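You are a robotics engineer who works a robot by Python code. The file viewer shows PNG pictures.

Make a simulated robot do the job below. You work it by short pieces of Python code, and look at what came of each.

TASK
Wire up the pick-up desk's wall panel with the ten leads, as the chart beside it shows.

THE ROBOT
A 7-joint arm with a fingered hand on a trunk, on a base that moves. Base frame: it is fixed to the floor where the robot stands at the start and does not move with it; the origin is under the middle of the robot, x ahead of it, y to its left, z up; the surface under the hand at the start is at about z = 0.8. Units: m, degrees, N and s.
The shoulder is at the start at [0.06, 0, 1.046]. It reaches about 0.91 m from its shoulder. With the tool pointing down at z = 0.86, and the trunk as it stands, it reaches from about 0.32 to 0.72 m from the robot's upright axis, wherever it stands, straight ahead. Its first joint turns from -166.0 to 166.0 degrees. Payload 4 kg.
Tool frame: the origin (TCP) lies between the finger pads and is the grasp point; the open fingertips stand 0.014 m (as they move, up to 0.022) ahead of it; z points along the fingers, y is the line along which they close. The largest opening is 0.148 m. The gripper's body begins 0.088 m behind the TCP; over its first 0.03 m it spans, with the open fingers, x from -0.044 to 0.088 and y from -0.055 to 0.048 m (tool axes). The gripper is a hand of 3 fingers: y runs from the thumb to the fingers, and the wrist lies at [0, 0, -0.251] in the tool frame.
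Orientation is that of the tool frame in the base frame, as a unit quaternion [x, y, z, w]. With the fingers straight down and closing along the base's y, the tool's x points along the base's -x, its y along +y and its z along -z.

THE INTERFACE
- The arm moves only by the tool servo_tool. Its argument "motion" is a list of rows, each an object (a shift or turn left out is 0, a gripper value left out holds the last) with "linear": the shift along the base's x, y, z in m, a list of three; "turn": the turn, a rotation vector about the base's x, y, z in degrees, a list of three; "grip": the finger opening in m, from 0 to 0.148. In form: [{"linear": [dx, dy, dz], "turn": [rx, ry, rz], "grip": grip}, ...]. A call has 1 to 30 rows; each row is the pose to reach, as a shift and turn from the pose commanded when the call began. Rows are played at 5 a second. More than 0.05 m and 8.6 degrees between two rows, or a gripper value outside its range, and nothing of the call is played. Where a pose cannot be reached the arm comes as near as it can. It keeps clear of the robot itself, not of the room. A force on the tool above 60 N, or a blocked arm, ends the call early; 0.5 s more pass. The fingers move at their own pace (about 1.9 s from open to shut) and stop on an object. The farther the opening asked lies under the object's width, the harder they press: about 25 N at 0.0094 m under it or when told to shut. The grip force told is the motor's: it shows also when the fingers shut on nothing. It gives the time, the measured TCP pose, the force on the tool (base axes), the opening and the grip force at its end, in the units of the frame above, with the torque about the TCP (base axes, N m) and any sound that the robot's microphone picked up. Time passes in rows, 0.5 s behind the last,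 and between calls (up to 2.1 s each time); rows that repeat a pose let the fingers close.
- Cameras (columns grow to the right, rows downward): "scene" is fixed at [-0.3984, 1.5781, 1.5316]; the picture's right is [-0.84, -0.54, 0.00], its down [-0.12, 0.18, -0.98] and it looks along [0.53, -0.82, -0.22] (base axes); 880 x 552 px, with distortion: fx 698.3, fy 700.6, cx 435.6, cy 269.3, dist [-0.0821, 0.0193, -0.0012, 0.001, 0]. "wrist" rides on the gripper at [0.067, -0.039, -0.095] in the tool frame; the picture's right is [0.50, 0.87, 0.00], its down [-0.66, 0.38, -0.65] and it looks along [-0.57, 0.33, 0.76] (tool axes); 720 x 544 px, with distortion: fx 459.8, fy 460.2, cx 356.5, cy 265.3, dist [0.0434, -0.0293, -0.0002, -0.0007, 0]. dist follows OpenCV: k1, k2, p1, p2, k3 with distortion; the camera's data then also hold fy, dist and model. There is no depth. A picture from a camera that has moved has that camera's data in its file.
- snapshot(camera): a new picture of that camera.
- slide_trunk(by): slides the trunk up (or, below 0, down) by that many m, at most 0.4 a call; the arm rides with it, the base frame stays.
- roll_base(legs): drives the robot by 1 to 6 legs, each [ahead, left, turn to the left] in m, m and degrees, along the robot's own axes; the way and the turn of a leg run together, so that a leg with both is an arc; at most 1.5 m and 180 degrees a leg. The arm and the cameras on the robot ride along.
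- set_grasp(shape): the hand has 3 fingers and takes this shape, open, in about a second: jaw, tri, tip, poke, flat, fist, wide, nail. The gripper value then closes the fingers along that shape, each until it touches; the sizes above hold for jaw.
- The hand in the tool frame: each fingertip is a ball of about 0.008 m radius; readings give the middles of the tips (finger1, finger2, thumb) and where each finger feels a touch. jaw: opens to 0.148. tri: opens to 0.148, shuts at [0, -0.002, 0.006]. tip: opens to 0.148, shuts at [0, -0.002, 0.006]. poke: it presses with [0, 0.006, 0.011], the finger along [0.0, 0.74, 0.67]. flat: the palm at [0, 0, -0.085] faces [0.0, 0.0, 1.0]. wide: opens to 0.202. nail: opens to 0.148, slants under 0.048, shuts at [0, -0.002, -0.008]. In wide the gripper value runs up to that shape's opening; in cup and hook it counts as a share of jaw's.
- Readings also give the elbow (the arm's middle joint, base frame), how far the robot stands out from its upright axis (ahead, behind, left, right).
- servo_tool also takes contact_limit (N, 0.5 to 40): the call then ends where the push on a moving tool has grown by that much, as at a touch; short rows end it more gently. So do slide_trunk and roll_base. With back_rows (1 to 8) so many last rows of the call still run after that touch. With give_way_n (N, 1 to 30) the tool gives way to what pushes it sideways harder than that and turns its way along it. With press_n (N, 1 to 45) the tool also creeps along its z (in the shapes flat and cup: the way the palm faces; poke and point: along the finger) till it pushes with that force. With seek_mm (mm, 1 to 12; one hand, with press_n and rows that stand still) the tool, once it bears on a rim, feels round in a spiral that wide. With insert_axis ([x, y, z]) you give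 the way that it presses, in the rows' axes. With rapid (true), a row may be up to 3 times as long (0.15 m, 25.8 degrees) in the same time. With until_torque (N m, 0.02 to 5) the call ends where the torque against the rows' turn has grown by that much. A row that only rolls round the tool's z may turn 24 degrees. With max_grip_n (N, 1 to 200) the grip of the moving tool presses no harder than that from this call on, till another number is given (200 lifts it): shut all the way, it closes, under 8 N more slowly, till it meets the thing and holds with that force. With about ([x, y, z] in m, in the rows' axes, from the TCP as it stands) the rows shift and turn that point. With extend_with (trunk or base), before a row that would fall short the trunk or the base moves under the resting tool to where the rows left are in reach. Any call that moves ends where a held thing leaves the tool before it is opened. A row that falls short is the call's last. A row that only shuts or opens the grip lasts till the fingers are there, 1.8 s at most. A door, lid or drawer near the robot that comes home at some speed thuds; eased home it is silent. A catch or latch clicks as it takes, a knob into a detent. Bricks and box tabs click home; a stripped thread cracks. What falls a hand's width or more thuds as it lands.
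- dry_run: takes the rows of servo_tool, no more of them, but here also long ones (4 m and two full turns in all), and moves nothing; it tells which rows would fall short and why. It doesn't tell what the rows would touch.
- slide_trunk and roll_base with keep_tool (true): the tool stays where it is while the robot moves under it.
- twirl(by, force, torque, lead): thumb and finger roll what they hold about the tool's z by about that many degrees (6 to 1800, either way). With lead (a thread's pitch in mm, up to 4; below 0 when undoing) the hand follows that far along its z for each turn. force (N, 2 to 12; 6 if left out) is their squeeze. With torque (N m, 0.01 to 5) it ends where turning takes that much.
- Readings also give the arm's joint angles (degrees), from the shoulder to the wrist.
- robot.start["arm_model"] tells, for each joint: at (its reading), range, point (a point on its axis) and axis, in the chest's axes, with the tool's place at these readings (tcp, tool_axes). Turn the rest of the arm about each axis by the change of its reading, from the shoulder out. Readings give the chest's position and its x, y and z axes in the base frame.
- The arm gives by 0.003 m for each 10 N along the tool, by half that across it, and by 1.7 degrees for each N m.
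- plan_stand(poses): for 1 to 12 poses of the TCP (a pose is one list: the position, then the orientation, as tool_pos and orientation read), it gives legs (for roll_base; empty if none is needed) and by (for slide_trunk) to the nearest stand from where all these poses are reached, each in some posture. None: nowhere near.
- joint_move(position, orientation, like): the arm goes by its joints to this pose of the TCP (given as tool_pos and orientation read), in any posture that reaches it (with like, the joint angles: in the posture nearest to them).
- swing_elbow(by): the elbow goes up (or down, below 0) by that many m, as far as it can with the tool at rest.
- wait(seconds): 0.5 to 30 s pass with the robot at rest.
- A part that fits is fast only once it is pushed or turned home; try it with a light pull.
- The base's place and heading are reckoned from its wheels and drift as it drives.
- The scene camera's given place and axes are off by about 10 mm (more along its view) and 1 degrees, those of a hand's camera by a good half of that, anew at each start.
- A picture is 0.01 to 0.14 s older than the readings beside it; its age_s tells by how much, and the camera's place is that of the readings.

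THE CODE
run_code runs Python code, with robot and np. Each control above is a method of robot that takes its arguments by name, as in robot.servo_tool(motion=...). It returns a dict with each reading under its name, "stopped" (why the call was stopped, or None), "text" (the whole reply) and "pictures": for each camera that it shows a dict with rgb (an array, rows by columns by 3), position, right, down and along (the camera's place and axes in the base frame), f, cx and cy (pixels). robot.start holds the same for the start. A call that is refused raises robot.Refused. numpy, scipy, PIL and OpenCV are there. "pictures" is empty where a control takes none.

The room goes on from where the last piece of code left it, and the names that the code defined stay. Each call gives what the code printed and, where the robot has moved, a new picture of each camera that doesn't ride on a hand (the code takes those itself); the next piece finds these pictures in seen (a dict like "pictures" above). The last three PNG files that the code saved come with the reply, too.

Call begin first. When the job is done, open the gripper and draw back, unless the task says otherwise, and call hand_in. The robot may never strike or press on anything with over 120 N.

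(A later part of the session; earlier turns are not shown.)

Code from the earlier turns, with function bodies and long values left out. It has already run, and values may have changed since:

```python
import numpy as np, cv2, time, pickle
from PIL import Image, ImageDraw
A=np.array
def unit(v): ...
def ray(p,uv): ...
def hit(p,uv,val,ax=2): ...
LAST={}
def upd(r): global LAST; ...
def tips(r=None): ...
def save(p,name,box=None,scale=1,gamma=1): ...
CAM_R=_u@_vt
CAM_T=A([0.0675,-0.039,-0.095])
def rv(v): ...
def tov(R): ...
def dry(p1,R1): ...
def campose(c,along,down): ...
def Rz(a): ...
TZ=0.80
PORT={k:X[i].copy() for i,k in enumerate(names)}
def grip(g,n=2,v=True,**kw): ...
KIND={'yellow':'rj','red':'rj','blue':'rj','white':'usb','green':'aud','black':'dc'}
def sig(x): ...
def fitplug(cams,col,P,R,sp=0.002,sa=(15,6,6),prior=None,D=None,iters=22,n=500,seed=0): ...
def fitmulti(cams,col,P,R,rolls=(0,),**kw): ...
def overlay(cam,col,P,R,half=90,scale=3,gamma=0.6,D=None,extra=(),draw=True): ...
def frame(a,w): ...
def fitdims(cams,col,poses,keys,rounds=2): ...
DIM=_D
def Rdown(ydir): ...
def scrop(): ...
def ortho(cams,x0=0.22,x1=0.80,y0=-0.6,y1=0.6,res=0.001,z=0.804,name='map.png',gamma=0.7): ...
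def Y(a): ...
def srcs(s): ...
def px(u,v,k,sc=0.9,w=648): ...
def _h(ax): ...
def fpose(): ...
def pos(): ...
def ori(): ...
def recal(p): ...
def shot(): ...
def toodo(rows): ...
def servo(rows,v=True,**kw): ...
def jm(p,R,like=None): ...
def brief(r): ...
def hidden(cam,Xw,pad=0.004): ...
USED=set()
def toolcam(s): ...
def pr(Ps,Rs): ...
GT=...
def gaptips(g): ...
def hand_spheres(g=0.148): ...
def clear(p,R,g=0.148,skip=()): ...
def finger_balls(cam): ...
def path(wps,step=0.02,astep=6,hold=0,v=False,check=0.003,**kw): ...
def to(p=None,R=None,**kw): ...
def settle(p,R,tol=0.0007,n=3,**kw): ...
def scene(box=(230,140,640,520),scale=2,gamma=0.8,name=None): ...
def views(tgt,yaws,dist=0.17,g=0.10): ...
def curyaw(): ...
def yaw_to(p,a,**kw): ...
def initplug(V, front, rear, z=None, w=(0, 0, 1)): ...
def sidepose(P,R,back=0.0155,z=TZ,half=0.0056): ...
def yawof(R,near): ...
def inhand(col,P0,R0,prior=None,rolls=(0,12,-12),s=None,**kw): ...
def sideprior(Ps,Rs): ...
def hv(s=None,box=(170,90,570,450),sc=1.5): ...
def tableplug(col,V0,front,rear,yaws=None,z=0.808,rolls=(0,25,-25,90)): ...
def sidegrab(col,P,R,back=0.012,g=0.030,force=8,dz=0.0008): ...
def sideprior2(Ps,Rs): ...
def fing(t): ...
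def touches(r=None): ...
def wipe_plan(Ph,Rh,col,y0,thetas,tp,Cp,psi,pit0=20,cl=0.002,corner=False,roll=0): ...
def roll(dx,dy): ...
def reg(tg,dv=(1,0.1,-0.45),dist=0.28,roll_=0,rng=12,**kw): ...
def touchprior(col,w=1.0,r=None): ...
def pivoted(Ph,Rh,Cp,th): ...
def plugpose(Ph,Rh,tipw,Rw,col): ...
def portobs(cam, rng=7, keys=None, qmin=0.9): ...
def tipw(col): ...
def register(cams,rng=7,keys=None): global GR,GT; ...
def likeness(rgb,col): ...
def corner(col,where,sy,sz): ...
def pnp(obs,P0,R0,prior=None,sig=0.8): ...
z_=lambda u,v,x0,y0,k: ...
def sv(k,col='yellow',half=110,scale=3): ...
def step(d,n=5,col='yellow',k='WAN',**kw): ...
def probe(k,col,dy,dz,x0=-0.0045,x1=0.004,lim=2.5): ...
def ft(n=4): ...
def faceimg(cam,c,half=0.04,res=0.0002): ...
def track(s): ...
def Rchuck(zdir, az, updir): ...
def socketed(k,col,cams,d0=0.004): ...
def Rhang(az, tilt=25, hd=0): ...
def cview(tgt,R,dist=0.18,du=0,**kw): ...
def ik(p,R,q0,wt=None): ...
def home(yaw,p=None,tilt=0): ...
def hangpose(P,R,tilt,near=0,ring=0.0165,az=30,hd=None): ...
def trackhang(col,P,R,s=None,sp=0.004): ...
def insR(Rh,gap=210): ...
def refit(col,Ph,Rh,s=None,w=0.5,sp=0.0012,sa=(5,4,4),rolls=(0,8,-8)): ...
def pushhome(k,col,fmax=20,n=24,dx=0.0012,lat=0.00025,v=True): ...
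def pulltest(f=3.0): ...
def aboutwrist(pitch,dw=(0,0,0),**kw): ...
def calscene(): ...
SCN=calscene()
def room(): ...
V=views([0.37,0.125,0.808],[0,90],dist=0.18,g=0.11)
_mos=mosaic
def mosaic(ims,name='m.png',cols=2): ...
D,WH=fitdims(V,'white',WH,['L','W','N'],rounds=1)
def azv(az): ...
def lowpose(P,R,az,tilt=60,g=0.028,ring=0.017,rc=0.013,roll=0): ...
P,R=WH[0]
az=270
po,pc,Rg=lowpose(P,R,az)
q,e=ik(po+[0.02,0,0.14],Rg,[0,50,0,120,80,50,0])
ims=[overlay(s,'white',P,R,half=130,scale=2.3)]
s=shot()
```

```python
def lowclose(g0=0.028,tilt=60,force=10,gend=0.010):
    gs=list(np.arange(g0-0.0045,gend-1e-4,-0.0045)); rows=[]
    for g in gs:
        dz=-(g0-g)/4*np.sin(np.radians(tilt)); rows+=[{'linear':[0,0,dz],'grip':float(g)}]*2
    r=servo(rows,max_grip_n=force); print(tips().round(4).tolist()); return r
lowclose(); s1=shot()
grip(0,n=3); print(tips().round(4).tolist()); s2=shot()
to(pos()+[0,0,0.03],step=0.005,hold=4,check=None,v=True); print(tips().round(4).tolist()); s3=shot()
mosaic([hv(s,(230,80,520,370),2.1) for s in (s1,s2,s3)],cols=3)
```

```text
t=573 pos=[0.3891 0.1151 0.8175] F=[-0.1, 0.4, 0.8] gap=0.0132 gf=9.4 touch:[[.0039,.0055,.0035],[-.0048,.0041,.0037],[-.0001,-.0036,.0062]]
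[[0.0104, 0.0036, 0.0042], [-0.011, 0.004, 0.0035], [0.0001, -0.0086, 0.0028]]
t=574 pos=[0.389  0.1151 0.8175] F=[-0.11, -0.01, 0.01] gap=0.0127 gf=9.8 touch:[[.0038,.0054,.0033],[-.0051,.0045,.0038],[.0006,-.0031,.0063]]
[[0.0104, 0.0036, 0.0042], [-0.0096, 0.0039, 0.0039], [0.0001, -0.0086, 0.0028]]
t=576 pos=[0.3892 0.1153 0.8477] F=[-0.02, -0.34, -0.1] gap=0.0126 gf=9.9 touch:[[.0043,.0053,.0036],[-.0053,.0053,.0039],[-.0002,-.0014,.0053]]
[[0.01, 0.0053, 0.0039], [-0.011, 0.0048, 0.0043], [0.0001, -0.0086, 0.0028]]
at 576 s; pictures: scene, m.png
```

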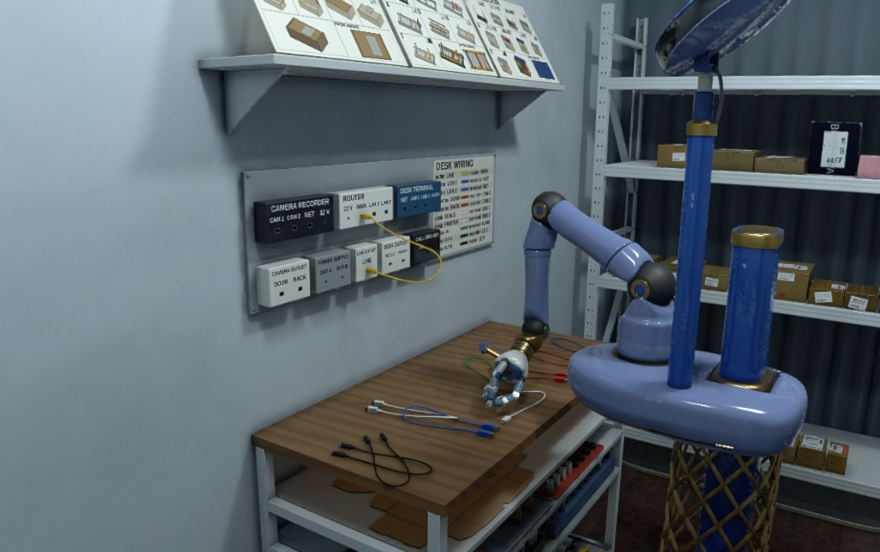

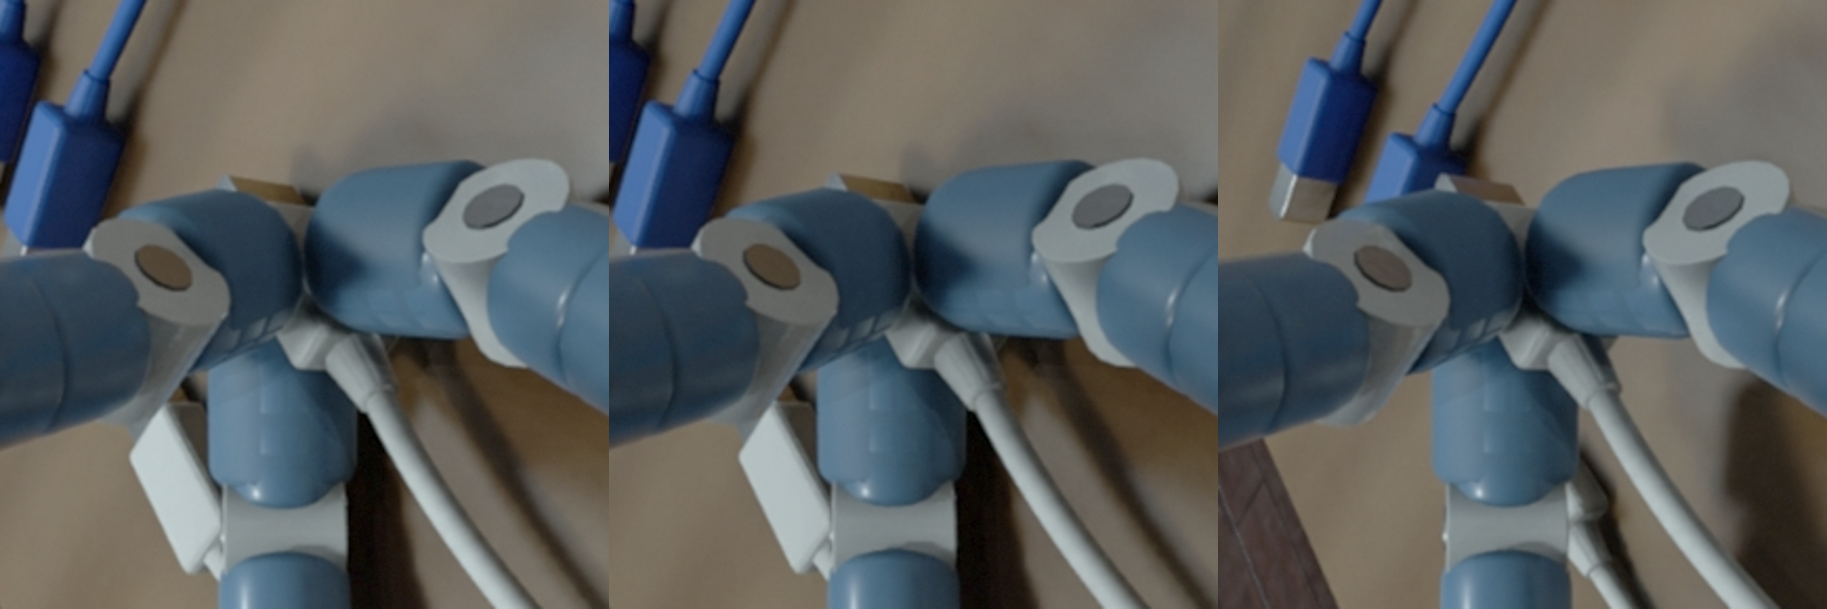

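```python
c=toolcam(s3); ims=[]
for ph in (28,15):
    a=A([0,-np.sin(np.radians(ph)),np.cos(np.radians(ph))]); P0=A([0,0.005,0.004])+0.017*a
    P1,R1,s_,n=fitmulti([c],'white',P0,frame(a,[0,1,0]),rolls=(0,10,-10),prior=touchprior('white',0.7),sp=0.001,sa=(5,5,5)); print(P1,R1[:,0],R1[:,1],s_/n,n); ims.append(overlay(c,'white',P1,R1,half=75,scale=4.2,gamma=0.8))
ims.append(overlay(c,'white',P1,R1,half=75,scale=4.2,draw=False,gamma=0.8)); mosaic(ims,cols=3)
```

```text
[-0.0001 -0.0018  0.022 ] [ 0.024  -0.495   0.8686] [-0.1124  0.862   0.4943] 0.35852805315303055 89
[-0.0001 -0.0018  0.022 ] [ 0.0247 -0.4961  0.8679] [-0.1116  0.8614  0.4956] 0.35882051626397315 98
at 576 s; pictures: m.png
```

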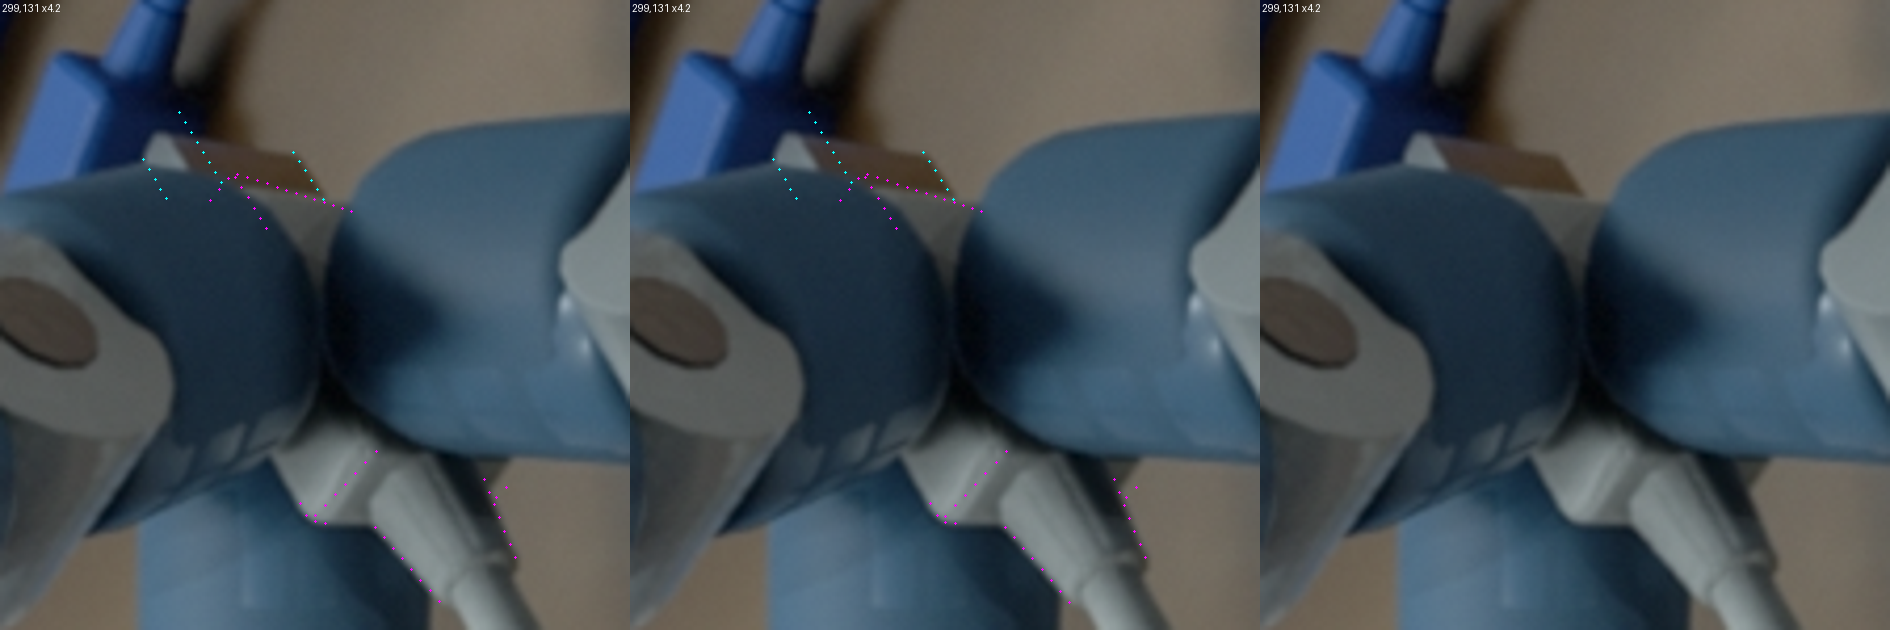

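```python
def pinchprior(col,az,sa=3,sp=0.0005,r=None):
    r=r or LAST; T=touches(r); i0={30:0,150:1,270:2}[az]; o=[i for i in range(3) if i!=i0]; t=tips(r)
    ax=np.cross(azv(az),[0,0,1.]); mid=(t[o[0]]+t[o[1]])/2
    if T[o[0]] is not None and T[o[1]] is not None: mid=0.5*mid+0.25*(T[o[0]]+T[o[1]])
    rnd=DIM[KIND[col]]['rnd']; tp=touchprior(col,0.3,r)
    def pr(Ps,Rs):
        C=Ps-0.017*Rs[:,:,0]; s=((C-mid)@ax/sp)**2+(Rs[:,:,0]@ax/np.radians(sa))**2
        if not rnd: s=s+(Rs[:,:,1]@ax/np.radians(sa))**2
        return s+tp(Ps,Rs)
    return pr
BOOT=A([-0.032,0,0])
pts=[(corner('white','tip',-1,-1),(178,138)),(corner('white','tip',1,-1),(300,154)),(corner('white','tip',-1,1),(143,163)),(BOOT,(490,578)),(corner('white','rear',-1,1),(312,525))]
P2,R2=pnp([(c,X,z_(*uv,299,131,4.2)) for X,uv in pts],P1,R1,pinchprior('white',270)); print(P2,R2[:,0],R2[:,1])
P3,R3,s_,n=fitplug([c],'white',P2,R2,prior=pinchprior('white',270),sp=0.0004,sa=(2,2,2),iters=12); print(P3,R3[:,0],R3[:,1],s_/n)
mosaic([overlay(c,'white',P2,R2,half=75,scale=4.2,gamma=0.8),overlay(c,'white',P3,R3,half=75,scale=4.2,gamma=0.8)])
for sg in(1,-1):
    Rw=frame([1,0,0],[0,sg,0]); p,R=plugpose(P2,R2,PORT['USB2']+[0.0105,0,0],Rw,'white'); print(p,R[:,2],R[:,1],clear(p,R,tips()),ik(p,R,[0,20,0,100,0,0,0]))
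```

```text
pnp res [-0.7 -2.9 -0.1 -0.   0.7  2.8 -0.4  0.7  0.5 -0.5]
[-0.0007 -0.001   0.0223] [-0.0131 -0.4717  0.8817] [-0.0022  0.8818  0.4717]
[-0.0008 -0.0017  0.023 ] [-0.0172 -0.4511  0.8923] [-0.0014  0.8924  0.4512] 0.33852176185000155
[ 0.728  -0.1203  1.2792] [ 0.8817  0.4717 -0.0126] [-0.4717  0.8818  0.0042] (0.0045, 'up', 14) (array([ 22.754 ,  29.216 ,  -0.6885,  93.3315, -67.6373, -58.4732, -38.3312]), np.float64(0.00393769447838284))
[ 0.728  -0.1009  1.2799] [ 0.8817 -0.4717  0.0126] [-0.4717 -0.8818 -0.0042] (0.0045, 'up', 14) (array([ -7.899 ,  24.0269,   0.1585, 102.9649,  49.4142, -50.1356,  52.8375]), np.float64(0.003350328705830747))
at 576 s; pictures: m.png
```

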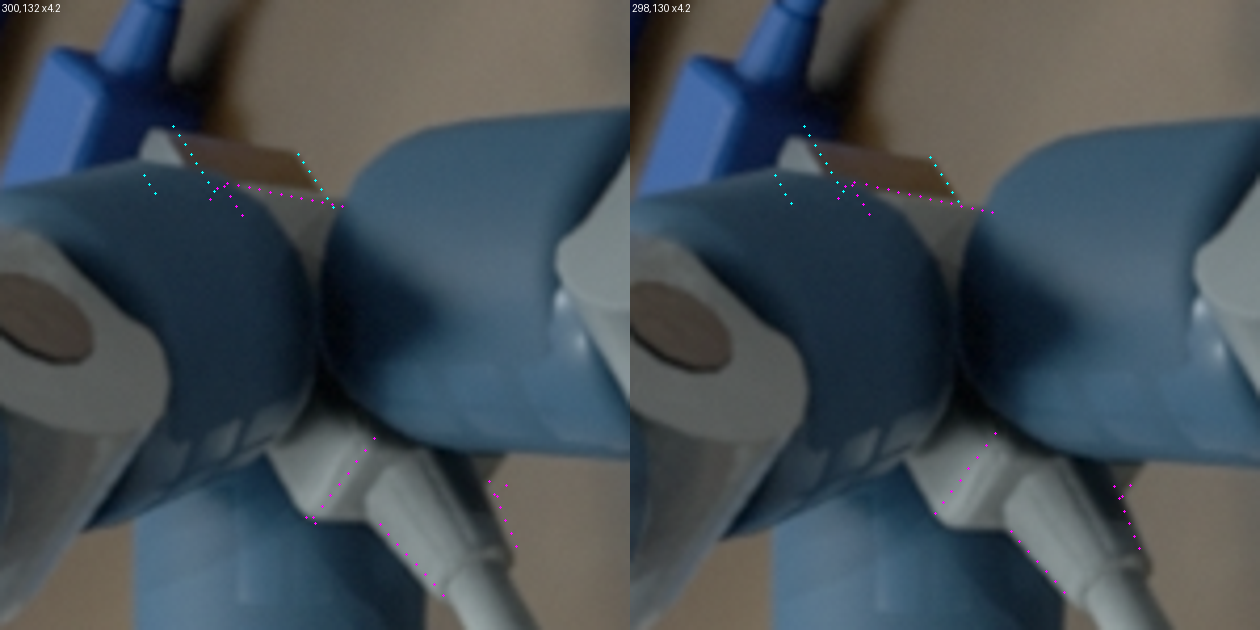

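```python
Ph,Rh=P2,R2; col='white'; K='USB2'
Rw=frame([1,0,0],[0,-1,0]); p,R=plugpose(Ph,Rh,PORT[K]-[0.05,0,0],Rw,col)
path([([0.40,0.06,1.0],ori()),([0.44,0.0,1.29],ori())],step=0.015,v=True)
print(tov(R@ori().T))
path([([0.56,-0.10,1.29],R),(p,R)],step=0.015,astep=6,hold=3,v=True); print(LAST['joint angles'])
s=shot(); register([s],6); s=recal(s['raw']); c=toolcam(s)
mosaic([save(s,None,gamma=0.7),overlay(c,col,Ph,Rh,half=75,scale=3.6,gamma=0.7)])
```

```text
t=583 pos=[0.4397 0.0006 1.29  ] F=[-0.3, -0.6, -0.5] gap=0.0119 gf=10.0 touch:[[.0041,.0044,.0032],[-.0051,.0048,.0042],[.0003,-.0022,.0064]]
[-69.0757 -69.22   -66.2523]
t=589 pos=[ 0.6675 -0.1021  1.279 ] F=[-0.13, 0.32, 0.1] gap=0.0115 gf=9.9 touch:[[.004,.0031,.004],[-.0051,.0035,.0038],[.0003,-.002,.0049]]
[23.5, 18.8, 37.8, 116.1, 46.5, -61.1, 47.6]
register FAILED
at 589 s; pictures: scene, m.png
```

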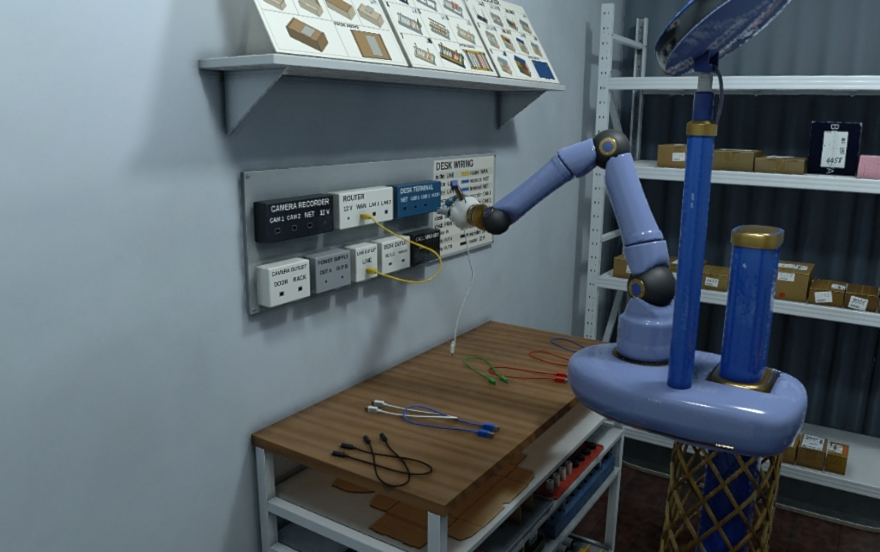

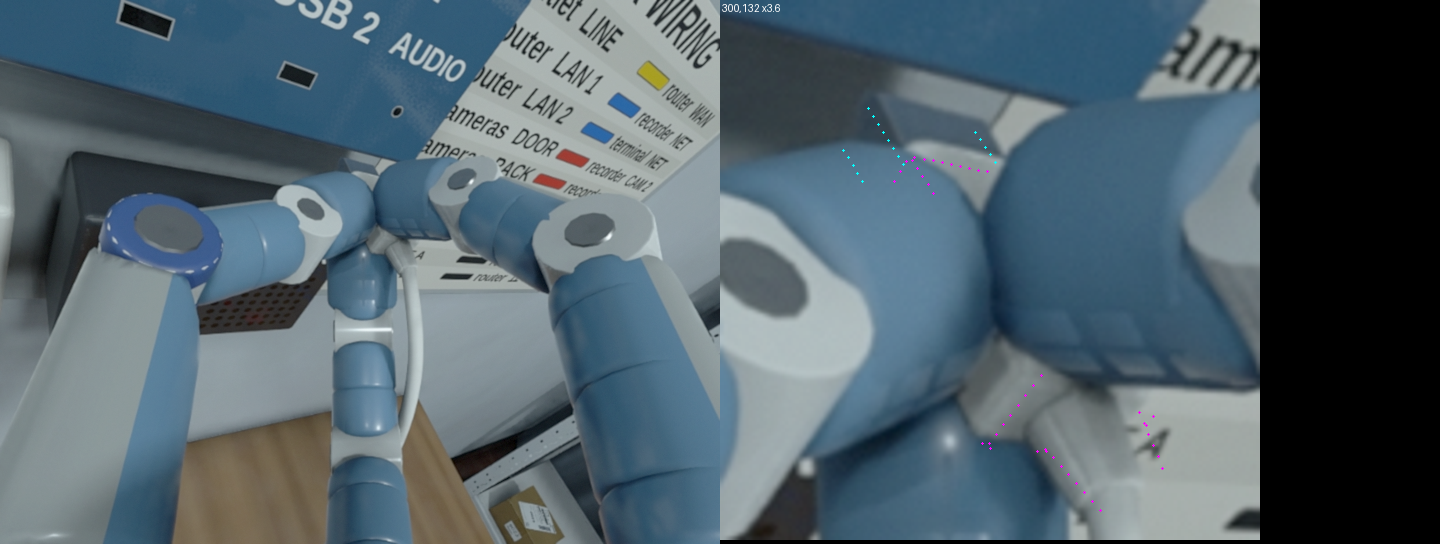

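```python
def portoff(s,keys):
    o=portobs(s,7,keys=keys,qmin=0.85); d={k:(hit(s,uv,PORT[k][0],0)-PORT[k]) for k,uv in o.items()}; print('port offsets',{k:(v[1:]*1000).round(1) for k,v in d.items()}); return d
portoff(s,['USB1','USB2','AUDIO'])
to(p+[0.025,0,0.0],R,step=0.01,hold=3); s=shot(); c=toolcam(s); portoff(s,['USB1','USB2','AUDIO'])
def zoom(s,box=(320,125,440,285),k=6,gamma=0.7,name='a.png'):
    im=save(s,None,box,k,gamma); dr=ImageDraw.Draw(im)
    for u in range((box[0]//10+1)*10,box[2],10):
        x=(u+0.5-box[0])*k; dr.line((x,0,x,6),fill='yellow'); dr.text((x-8,7),str(u),fill='yellow')
    for v in range((box[1]//10+1)*10,box[3],10):
        y=(v+0.5-box[1])*k; dr.line((0,y,6,y),fill='yellow'); dr.text((8,y-5),str(v),fill='yellow')
    if name: im.save(name)
    return im
zoom(s)
```

```text
port offsets {'USB2': array([-1.1,  0.3]), 'AUDIO': array([-1. ,  0.4])}
port offsets {'USB1': array([-1.8,  0.5]), 'USB2': array([-1.8,  0.4]), 'AUDIO': array([-1.7,  0.6])}
at 593 s; pictures: scene, a.png
```

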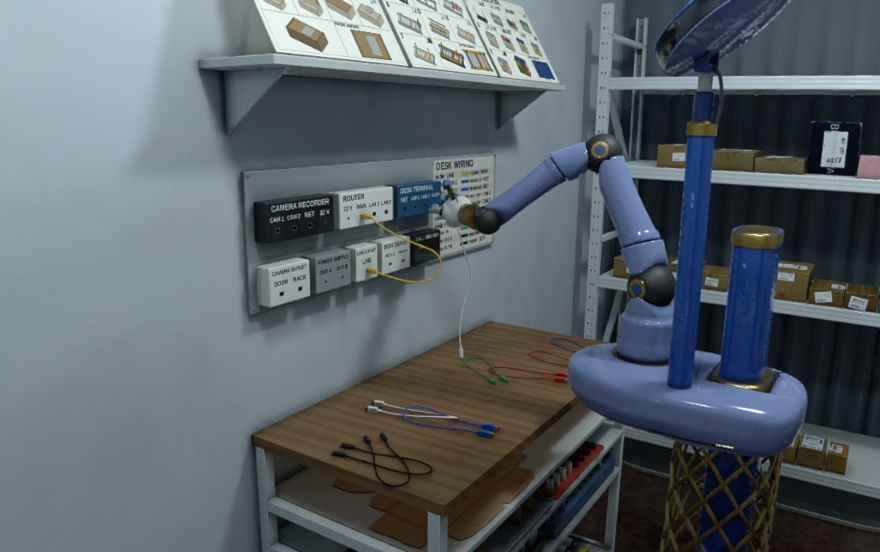

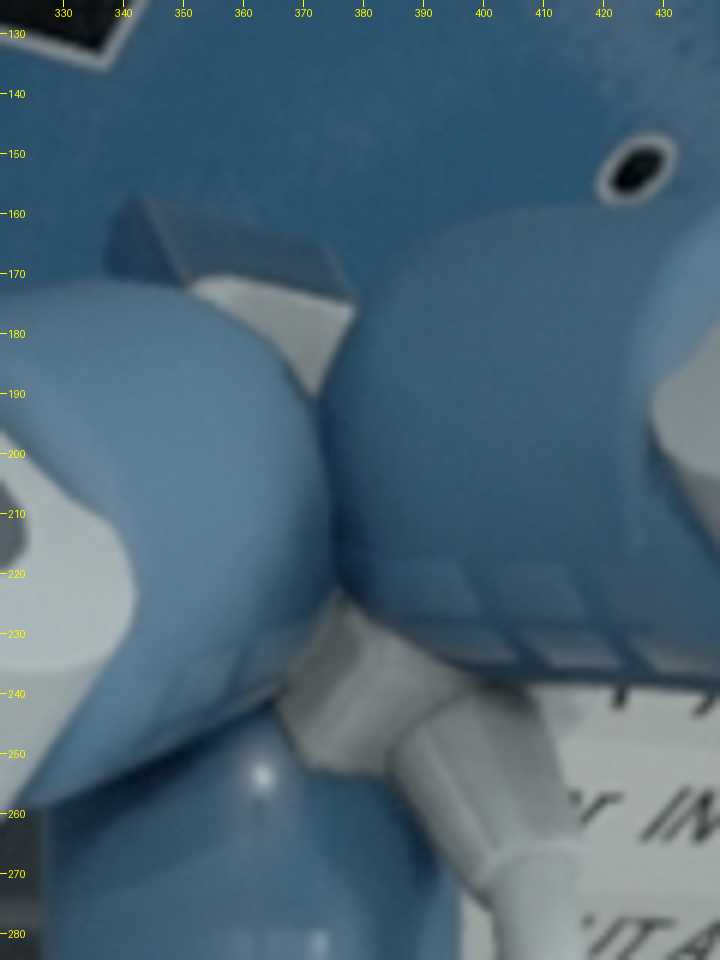

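```python
pts=[(corner(col,'tip',-1,-1),(343.5,158)),(corner(col,'tip',1,-1),(373,165)),(corner(col,'tip',-1,1),(337,168)),(corner(col,'front',-1,-1),(356,170.5)),(BOOT,(407.5,270)),(corner(col,'rear',-1,1),(371,252.5))]
Ph,Rh=pnp([(c,X,A(uv,float)) for X,uv in pts],Ph,Rh,pinchprior(col,270,sa=4)); print(Ph,Rh[:,0],Rh[:,1])
def shiftG(d):
    global GT
    GT=GT-A(d)
shiftG([0,-0.0014,0.0004])
def sv(k,col,half=100,scale=3,s=None):
    s=s or shot(); D=DIM[KIND[col]]; hw,hn=D['tw']/2+0.0004,D['tn']/2+0.0004
    ex=[PORT[k]+[0,dy,dz] for dy in(-hw,hw) for dz in(-hn,hn)] if not D['rnd'] else [PORT[k]]
    return overlay(s,col,s['P']+s['R']@Ph,s['R']@Rh,half=half,scale=scale,extra=ex,gamma=0.7)
def approach(k,col,x0=-0.006,off=(0,0)):
    p,R=plugpose(Ph,Rh,PORT[k]+[x0,off[0]/1000,off[1]/1000],Rw,col); to(p,R,step=0.006,astep=3,hold=1,check=0.001)
    for i in range(3):
        e=p-pos()
        if np.hypot(e[1],e[2])<0.0007: break
        servo([{'linear':[0,e[1],e[2]]}]*2,v=False)
    print('tip-port',((tipw(col)-PORT[k])*1000).round(1))
def enter(k,col,n=14,lim=3):
    r=servo([{'linear':[0.001*j,0,0]} for j in range(1,n+1)],contact_limit=lim); t=(tipw(col)-PORT[k])*1000; print('tip-port',t.round(1)); return t
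approach(K,col); ims=[sv(K,col)]; t=enter(K,col,12); ims.append(sv(K,col)); mosaic(ims)
```

```text
pnp res [ 0.8 -1.6  0.4  0.7 -0.6 -0.5 -0.7  2.   1.7 -0.5 -1.9 -0. ]
[-0.0001 -0.0008  0.0231] [ 0.0354 -0.4298  0.9022] [-0.0462  0.9011  0.4311]
tip-port [-6.9 -0.2  0.3]
t=600 pos=[ 0.7187 -0.1013  1.2798] F=[0.7, 0.0, -0.1] gap=0.0116 gf=9.9 STOPPED: stopped in row 12: the force on the tool changed by as much as was asked touch:[[.0036,.0032,.0037],[-.0052,.0043,.0036],[.0005,-.0017,.0048]]
tip-port [ 2.1 -0.1 -0.2]
at 600 s; pictures: scene, m.png
```

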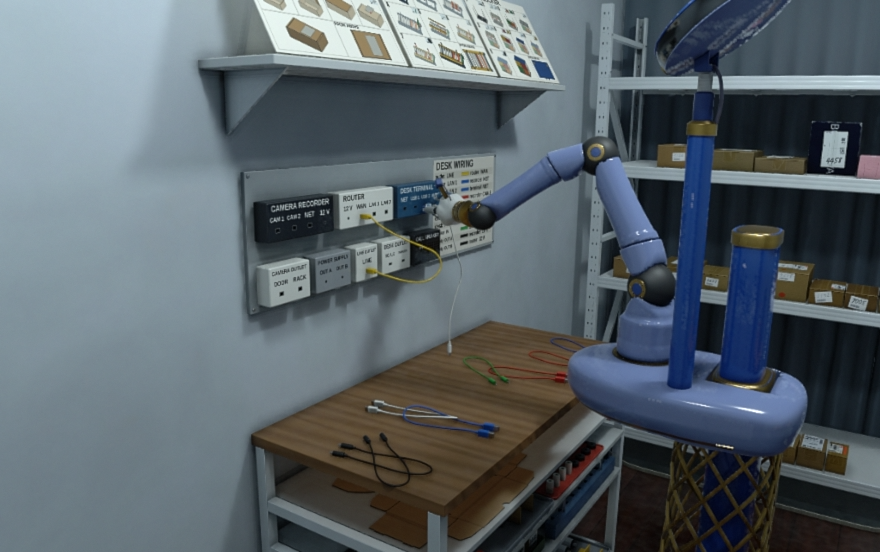

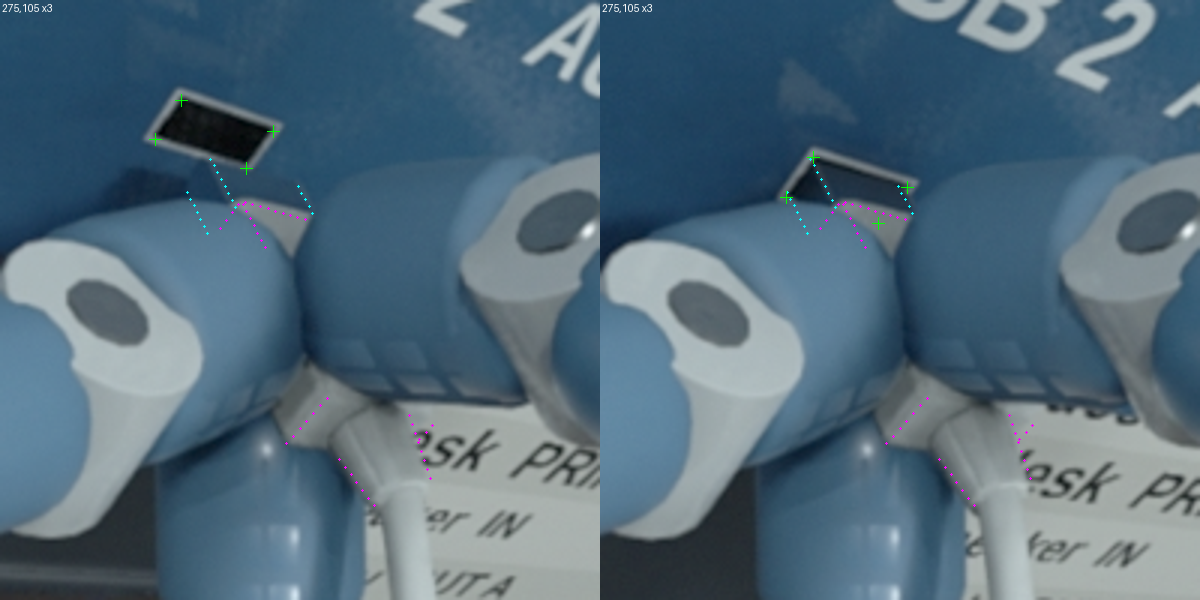

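```python
grip(0,n=1,max_grip_n=18,v=False)
ok=pushhome(K,col); sv(K,col).save('a.png')
```

```text
2.5:2(0.5,-0.9) | 2.9:3(0.7,-0.8) | 3.2:6(1.4,-1.3) | 4.3:7(1.2,-1.6) | 4.8:9(1.5,-0.9) | 4.7:9(1.6,-0.7) | 6.2:11(2.0,-1.5) | 6.4:12(2.2,-0.8) | 8.0:10(2.1,-0.4) | 8.4:12(1.7,-0.1) | 10.0:14(1.6,-0.1) | 10.4:14(1.0,-0.3) | 11.3:16(1.4,-0.7) | 12.3:18(1.5,-0.0) | 12.4:17(1.7,0.1) | 13.9:18(1.0,-1.6) | 14.3:19(2.0,-0.1) | 17.2:12(3.4,3.2)
t=614 pos=[ 0.7337 -0.0918  1.2818] F=[-11.57, 3.35, 3.21] gap=0.0029 gf=0.1 touch:[-,[-.0077,-.0031,.0092],-]
at 614 s; pictures: scene, a.png
```

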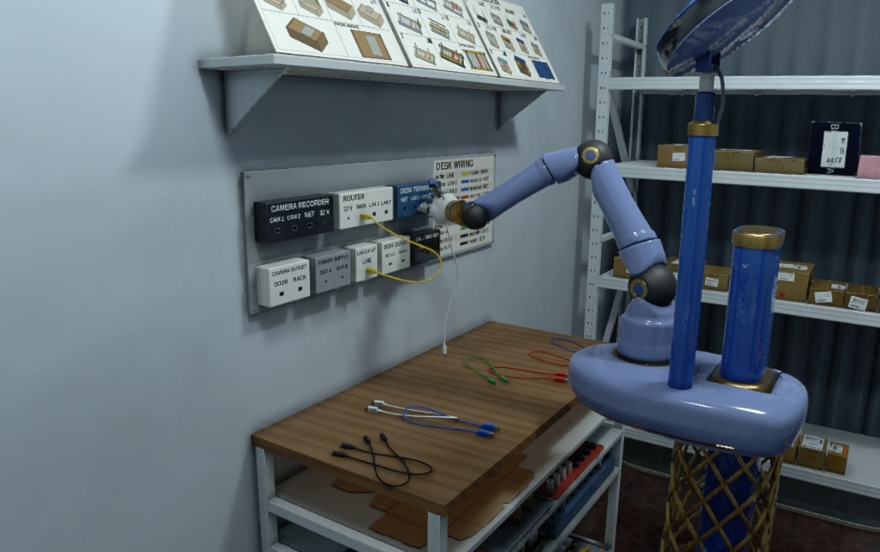

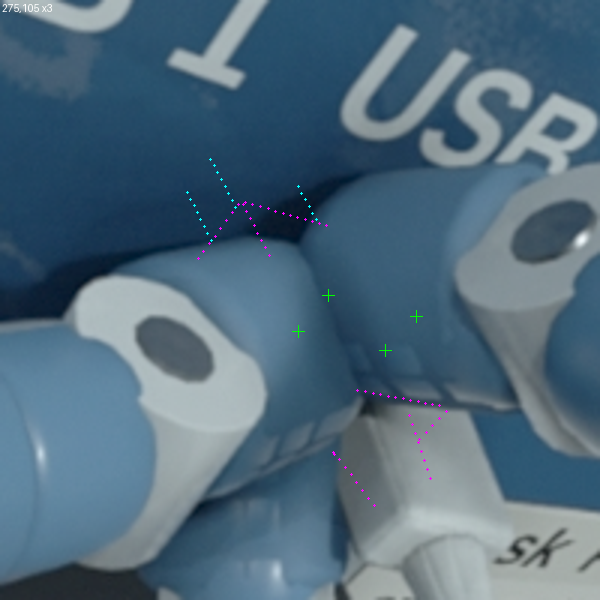

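```python
servo([{'linear':[-0.004,0.001,0]},{'linear':[-0.009,0.003,0]},{'linear':[-0.009,0.003,0]}])
servo([{'linear':[-0.006,0.002,0],'grip':0.02},{'linear':[-0.012,0.003,0],'grip':0.03}])
to(pos()+[-0.06,0.0,0],step=0.006,contact_limit=2.5,v=True); 
Rr=Rchuck([1,0,0],30,[0,0,1]); print(tov(Rr@ori().T))
to([0.64,-0.11,1.28],Rr,grip=0.07,hold=3); s=shot(); portoff(s,['USB1','AUDIO','TNET'])
P,R=socketed(K,col,[s]); mosaic([save(s,None,gamma=0.7),overlay(s,col,P,R,half=60,scale=4.5)])
```

```text
t=616 pos=[ 0.7334 -0.0928  1.2799] F=[1.4, 1.7, 3.4] gap=0.0000 gf=17.7
t=616 pos=[ 0.7196 -0.0899  1.2772] F=[-1.0, 0.0, -0.1] gap=0.0267 gf=0.1
t=619 pos=[ 0.6598 -0.0897  1.2782] F=[-0.3, 0.8, -0.5] gap=0.0303 gf=0.0
[-26.526    5.4031  25.3594]
port offsets {'AUDIO': array([0.5, 0.9])}
USB2 shoulder-port [ 8.1 -2.4 -1.3] [ 0.99 -0.03  0.12]
at 621 s; pictures: scene, m.png
```

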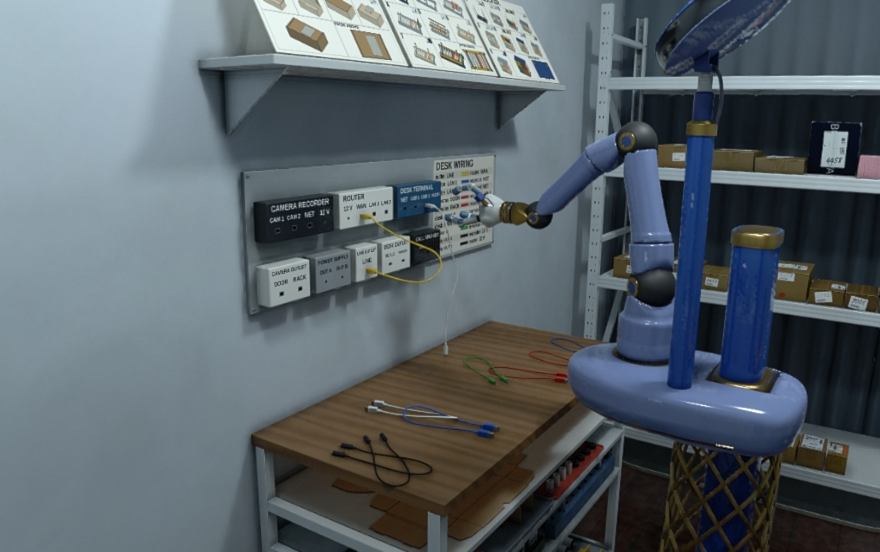

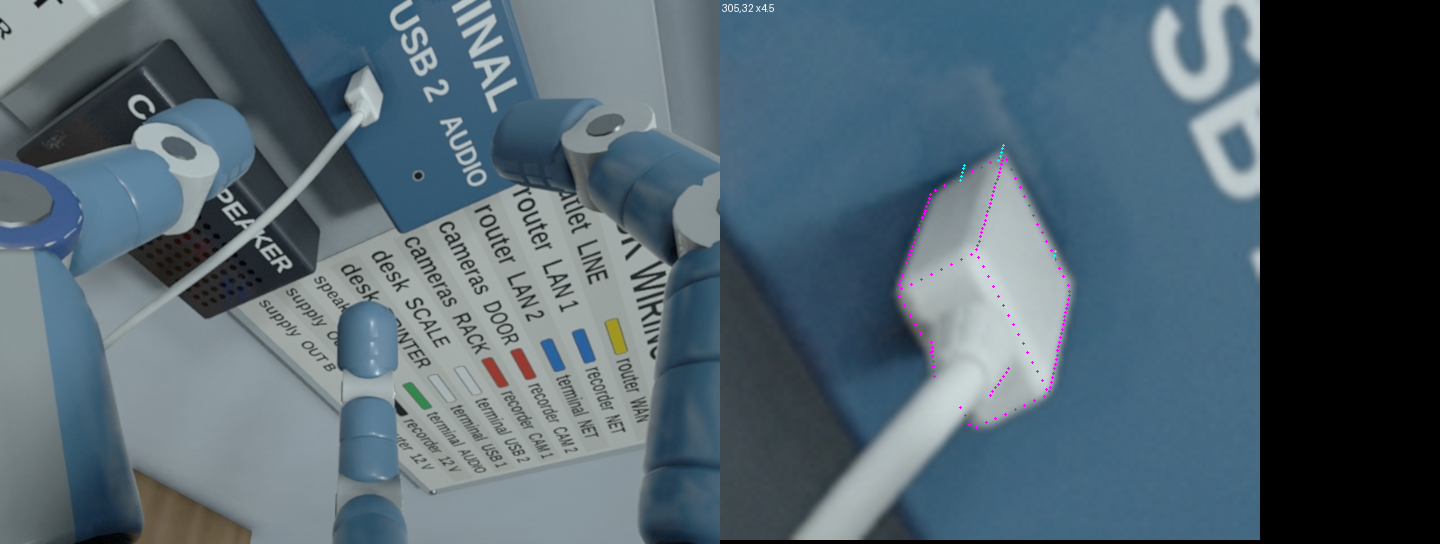

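```python
def socketed(k,col,cams,d0=0.004):
    def pr(Ps,Rs):
        tip=Ps+Rs[:,:,0]*0.004; return ((tip[:,1:]-PORT[k][1:])**2).sum(1)/0.0004**2+(Rs[:,1:,0]**2).sum(1)/np.radians(2)**2
    D=dict(DIM[KIND[col]]); D['T']=0.001; D['ch']=0.0005
    best=max((fitplug(cams,col,PORT[k]-[d,0,0],frame([1,0,0],[0,1,0]),sp=0.001,sa=(2,2,2),prior=pr,D=D,iters=16,n=300) for d in (0.0005,d0,0.008)),key=lambda o:o[2])
    P,R=best[:2]; print(k,'shoulder-port',((P-PORT[k])*1000).round(1),R[:,0].round(2)); return P,R
R2_=Rz(-25)@Rr; p2=PORT[K]-[0.012,0,0]-R2_@(CAM_T+CAM_R[:,2]*0.18)
to(p2,R2_,hold=3); s2=shot(); portoff(s2,['USB1','AUDIO','IN'])
P,R=socketed(K,col,[s,s2]); ims=[overlay(s2,col,P,R,half=60,scale=4.5,draw=False)]
def regrasp(k,col,P,Rr,az,force=18):
    pg=A([P[0],PORT[k][1],PORT[k][2]])-Rr@(azv(az)*0.0012+[0,0,0.0225])
    to(pg-[0.04,0,0],Rr,grip=0.034,step=0.02); to(pg,Rr,step=0.005,hold=1,contact_limit=2.5,check=0.001); settle(pg,Rr,n=1,tol=0.001)
    grip(0,n=3,max_grip_n=force)
    global Ph,Rh
    p,Q=fpose(); Ph,Rh=Q.T@(P-p),Q.T@frame([1,0,0],[0,1,0])
def pushhome(k,col,fmax=20,n=24,dx=0.0012,lat=0.0002,latmax=0.0015):
    snapd=False; log=[]; F=np.zeros(3); after=0; acc=np.zeros(2); g0=LAST['finger_gap']
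    for i in range(n):
        l=np.clip(np.where(abs(F[1:])>1.2,F[1:],0)*lat,-0.0005,0.0005); l=np.clip(acc+l,-latmax,latmax)-acc; acc+=l
        r=servo([{'linear':[dx,l[0],l[1]]}]*3,v=False); F=A(r['mean force']); t=(tipw(col)-PORT[k])*1000
        h=[l for l in r['text'].split('\n') if l.startswith('heard')]
        log.append('%.1f:%.0f(%.1f,%.1f)%s'%(t[0],-F[0],F[1],F[2],' '+h[0] if h else ''))
        if h and ('snap' in h[0] or 'click' in h[0]): snapd=True
        if snapd:
            after+=1
            if F[0]<-8 or after>3: break
        if F[0]<-fmax or r['stopped'] or t[0]>DIM[KIND[col]]['T']*1000+3 or r['finger_gap']<g0-0.003: break
    print(' | '.join(log)); print(brief(LAST)); return snapd
regrasp(K,col,P,Rr,30); pushhome(K,col,fmax=22); ims.append(sv(K,col,half=90)); pulltest(3); mosaic(ims)
```

```text
port offsets {'USB1': array([0.6, 1.6])}
USB2 shoulder-port [-1.2  0.2 -0. ] [ 0.99 -0.07  0.08]
t=631 pos=[ 0.7262 -0.1108  1.2777] F=[0.32, 0.11, 0.01] gap=0.0116 gf=13.0 touch:[[.0062,.0027,.0056],[-.0056,.0035,.0063],[.0013,-.0088,.0049]]
9.3:-0(-0.3,0.5) | 9.5:2(-0.5,-0.1) | 9.7:4(-0.7,-0.1) | 9.6:5(-0.2,0.2) | 10.2:9(-0.7,0.3) | 10.6:9(-0.9,-0.2) heard: snap
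t=635 pos=[ 0.7275 -0.1108  1.2774] F=[-9.3, -0.95, -0.22] gap=0.0126 gf=17.4 touch:[[.0059,.0044,.0067],[-.0052,.0042,.0052],[.0032,-.009,.0053]] | heard: snap
pull -0.2:-5.3 | -0.6:-2.5 | -0.2:-0.9 | -0.4:1.8 | -1.9:4.0
at 641 s; pictures: scene, m.png
```

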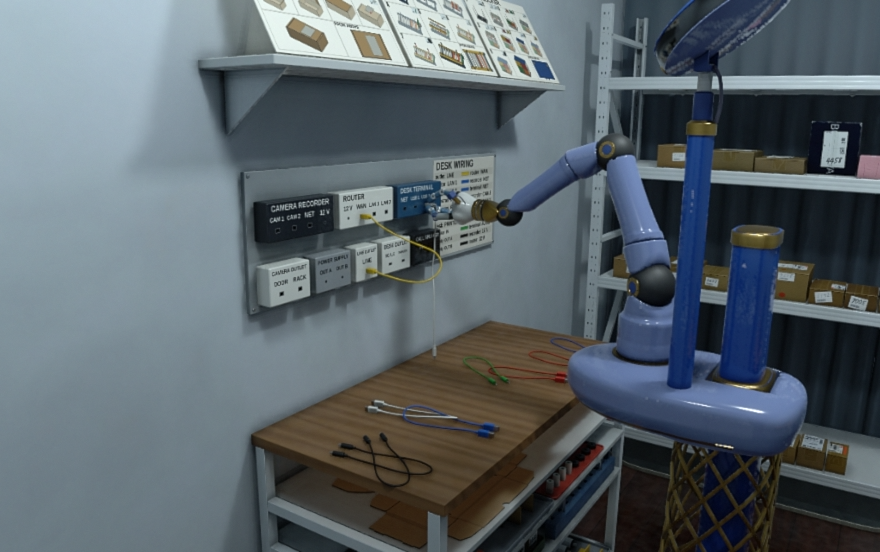

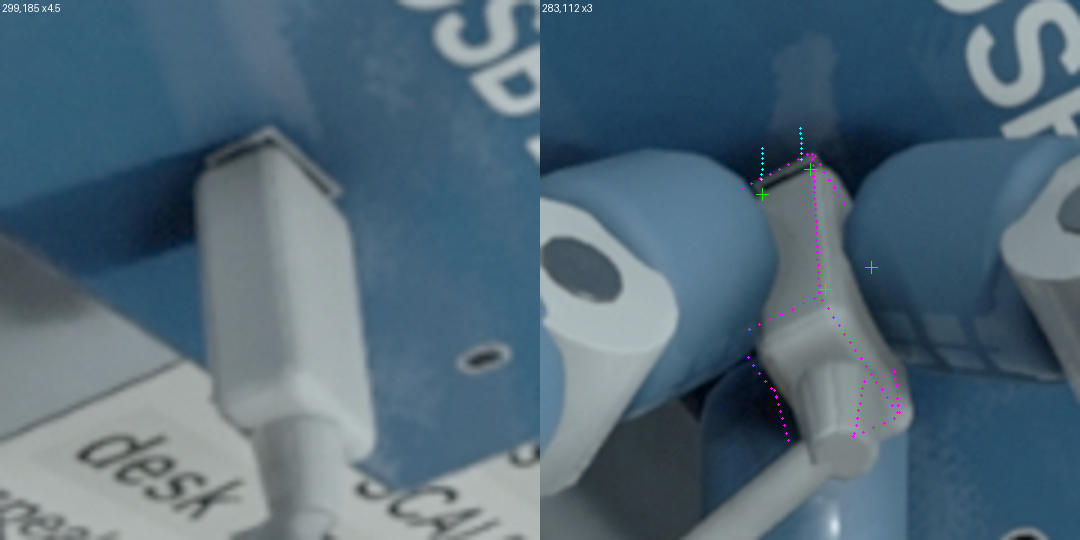

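```python
pushhome(K,col,fmax=17,dx=0.0015); ims=[sv(K,col,half=90)]
def release(back=0.05,g=0.034):
    F=A(LAST.get('mean force',LAST['contact_force']))
    if F[0]<-3: servo([{'linear':[max(F[0]*0.00035,-0.006),0,0]}]*2,v=False)
    grip(g,v=False); return to(pos()+[-back,0,0],step=0.005,contact_limit=2.5,check=None,v=True)
release()
R2_=Rz(-25)@Rr; to(p2,R2_,hold=3,grip=0.07); s2=shot(); P,R=socketed(K,col,[s2]); ims.append(overlay(s2,col,P,R,half=60,scale=4.5,draw=False)); mosaic(ims); USED.add(K)
```

```text
9.8:2(-0.8,-0.2) | 10.0:3(-0.3,0.1) | 10.8:7(-0.9,0.2) | 11.4:10(-0.7,-1.6) | 12.4:11(0.1,-0.2) | 12.0:13(-0.1,0.1) | 12.7:15(-0.7,0.1) | 13.0:18(-0.5,-1.8)
t=649 pos=[ 0.7299 -0.1106  1.2787] F=[-18.01, -0.49, -1.75] gap=0.0127 gf=18.3 touch:[[.0062,.0045,.0055],[-.0047,.0059,.0052],[.0026,-.0079,.0047]]
t=655 pos=[ 0.6812 -0.1107  1.2786] F=[-0.2, -0.4, 0.4] gap=0.0332 gf=0.0
USB2 shoulder-port [-1.  -0.3  0.5] [ 1.    0.02 -0.01]
at 657 s; pictures: scene, m.png
```

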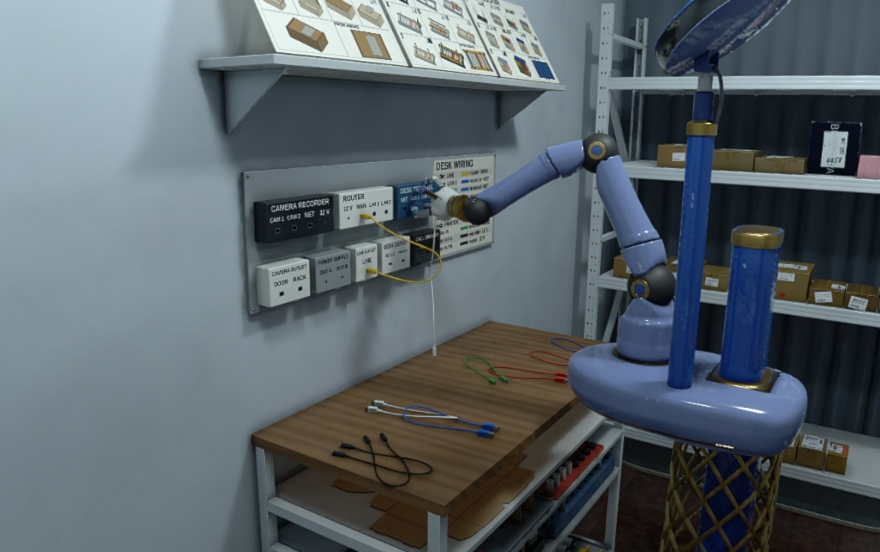

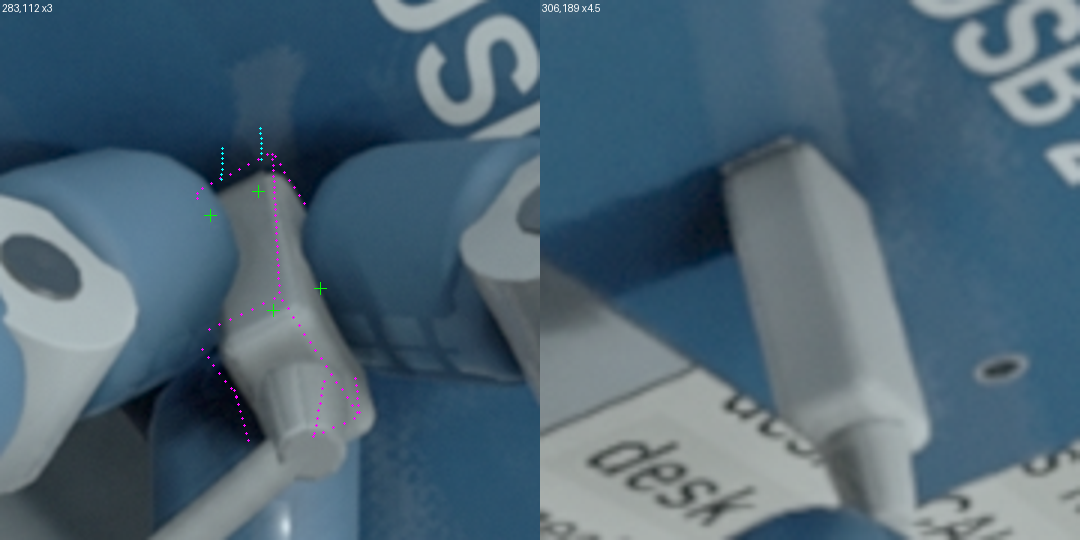

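```python
to([0.62,-0.12,1.25],Rr,step=0.02)
aboutwrist(50,(0.06,-0.03,0.03),step=0.03,astep=8,contact_limit=3)
p,R=campose([0.52,-0.20,1.16],[0.5,1,0.02],[0,0,1]); 
print(LAST['joint angles'],dry(p,R).split('\n')[0])
d=ray(SCN,(441,266))[0]
for t in np.arange(1.70,1.95,0.03):
    X_=SCN['position']+t*d; print(X_.round(3),round(float(np.hypot(X_[0]-0.716,X_[1]-0.17)),3))
```

```text
[63.8, 22.5, 56.7, 117.8, -41.6, 12.8, 81.2] every row is in reach
[0.516 0.161 1.174] 0.2
[0.532 0.137 1.168] 0.187
[0.548 0.112 1.162] 0.178
[0.563 0.087 1.155] 0.174
[0.579 0.063 1.149] 0.174
[0.595 0.038 1.143] 0.179
[0.611 0.013 1.136] 0.189
[ 0.627 -0.011  1.13 ] 0.202
[ 0.643 -0.036  1.124] 0.219
at 666 s; pictures: scene
```

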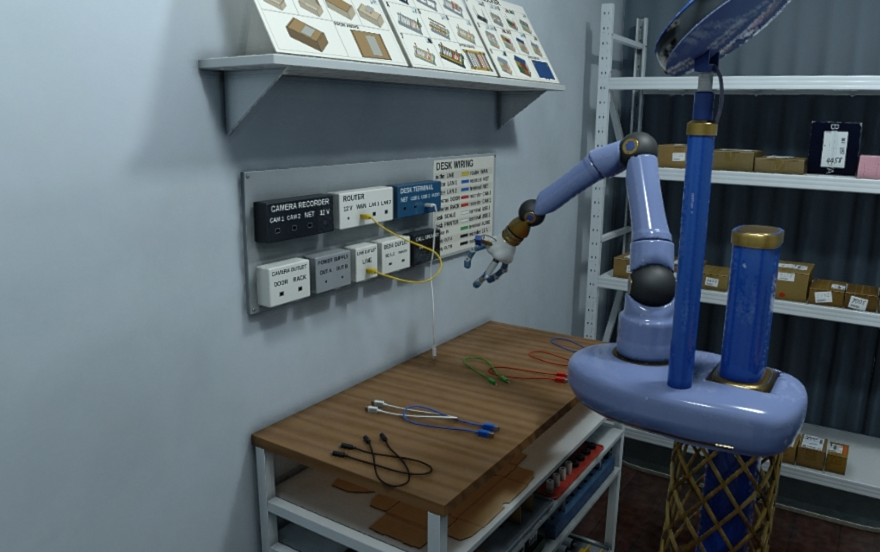

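```python
home(45,p=[0.52,-0.12,1.09],tilt=15); R=ori()
to([0.615,-0.05,1.09],R,grip=0.012)
path([([0.60,0.05,1.09],R),([0.585,0.135,1.09],R)],step=0.005,contact_limit=2.5,v=True); ims=[scene((330,190,510,326),4)]
path([([0.57,0.03,1.09],R),([0.54,-0.08,1.06],R)],step=0.012); upd(robot.wait(seconds=2)); ims.append(scene((330,190,510,326),4)); mosaic(ims)
```

```text
t=670 pos=[ 0.52   -0.1203  1.09  ] F=[0.2, 0.1, 0.8] gap=0.0694 gf=0.1 [13.9, 12.4, 3.5, 109.1, 2.8, 43.9, -147.7]
t=681 pos=[0.5855 0.1356 1.0897] F=[-0.4, 0.1, -0.4] gap=0.0117 gf=0.1
at 687 s; pictures: scene, m.png
```

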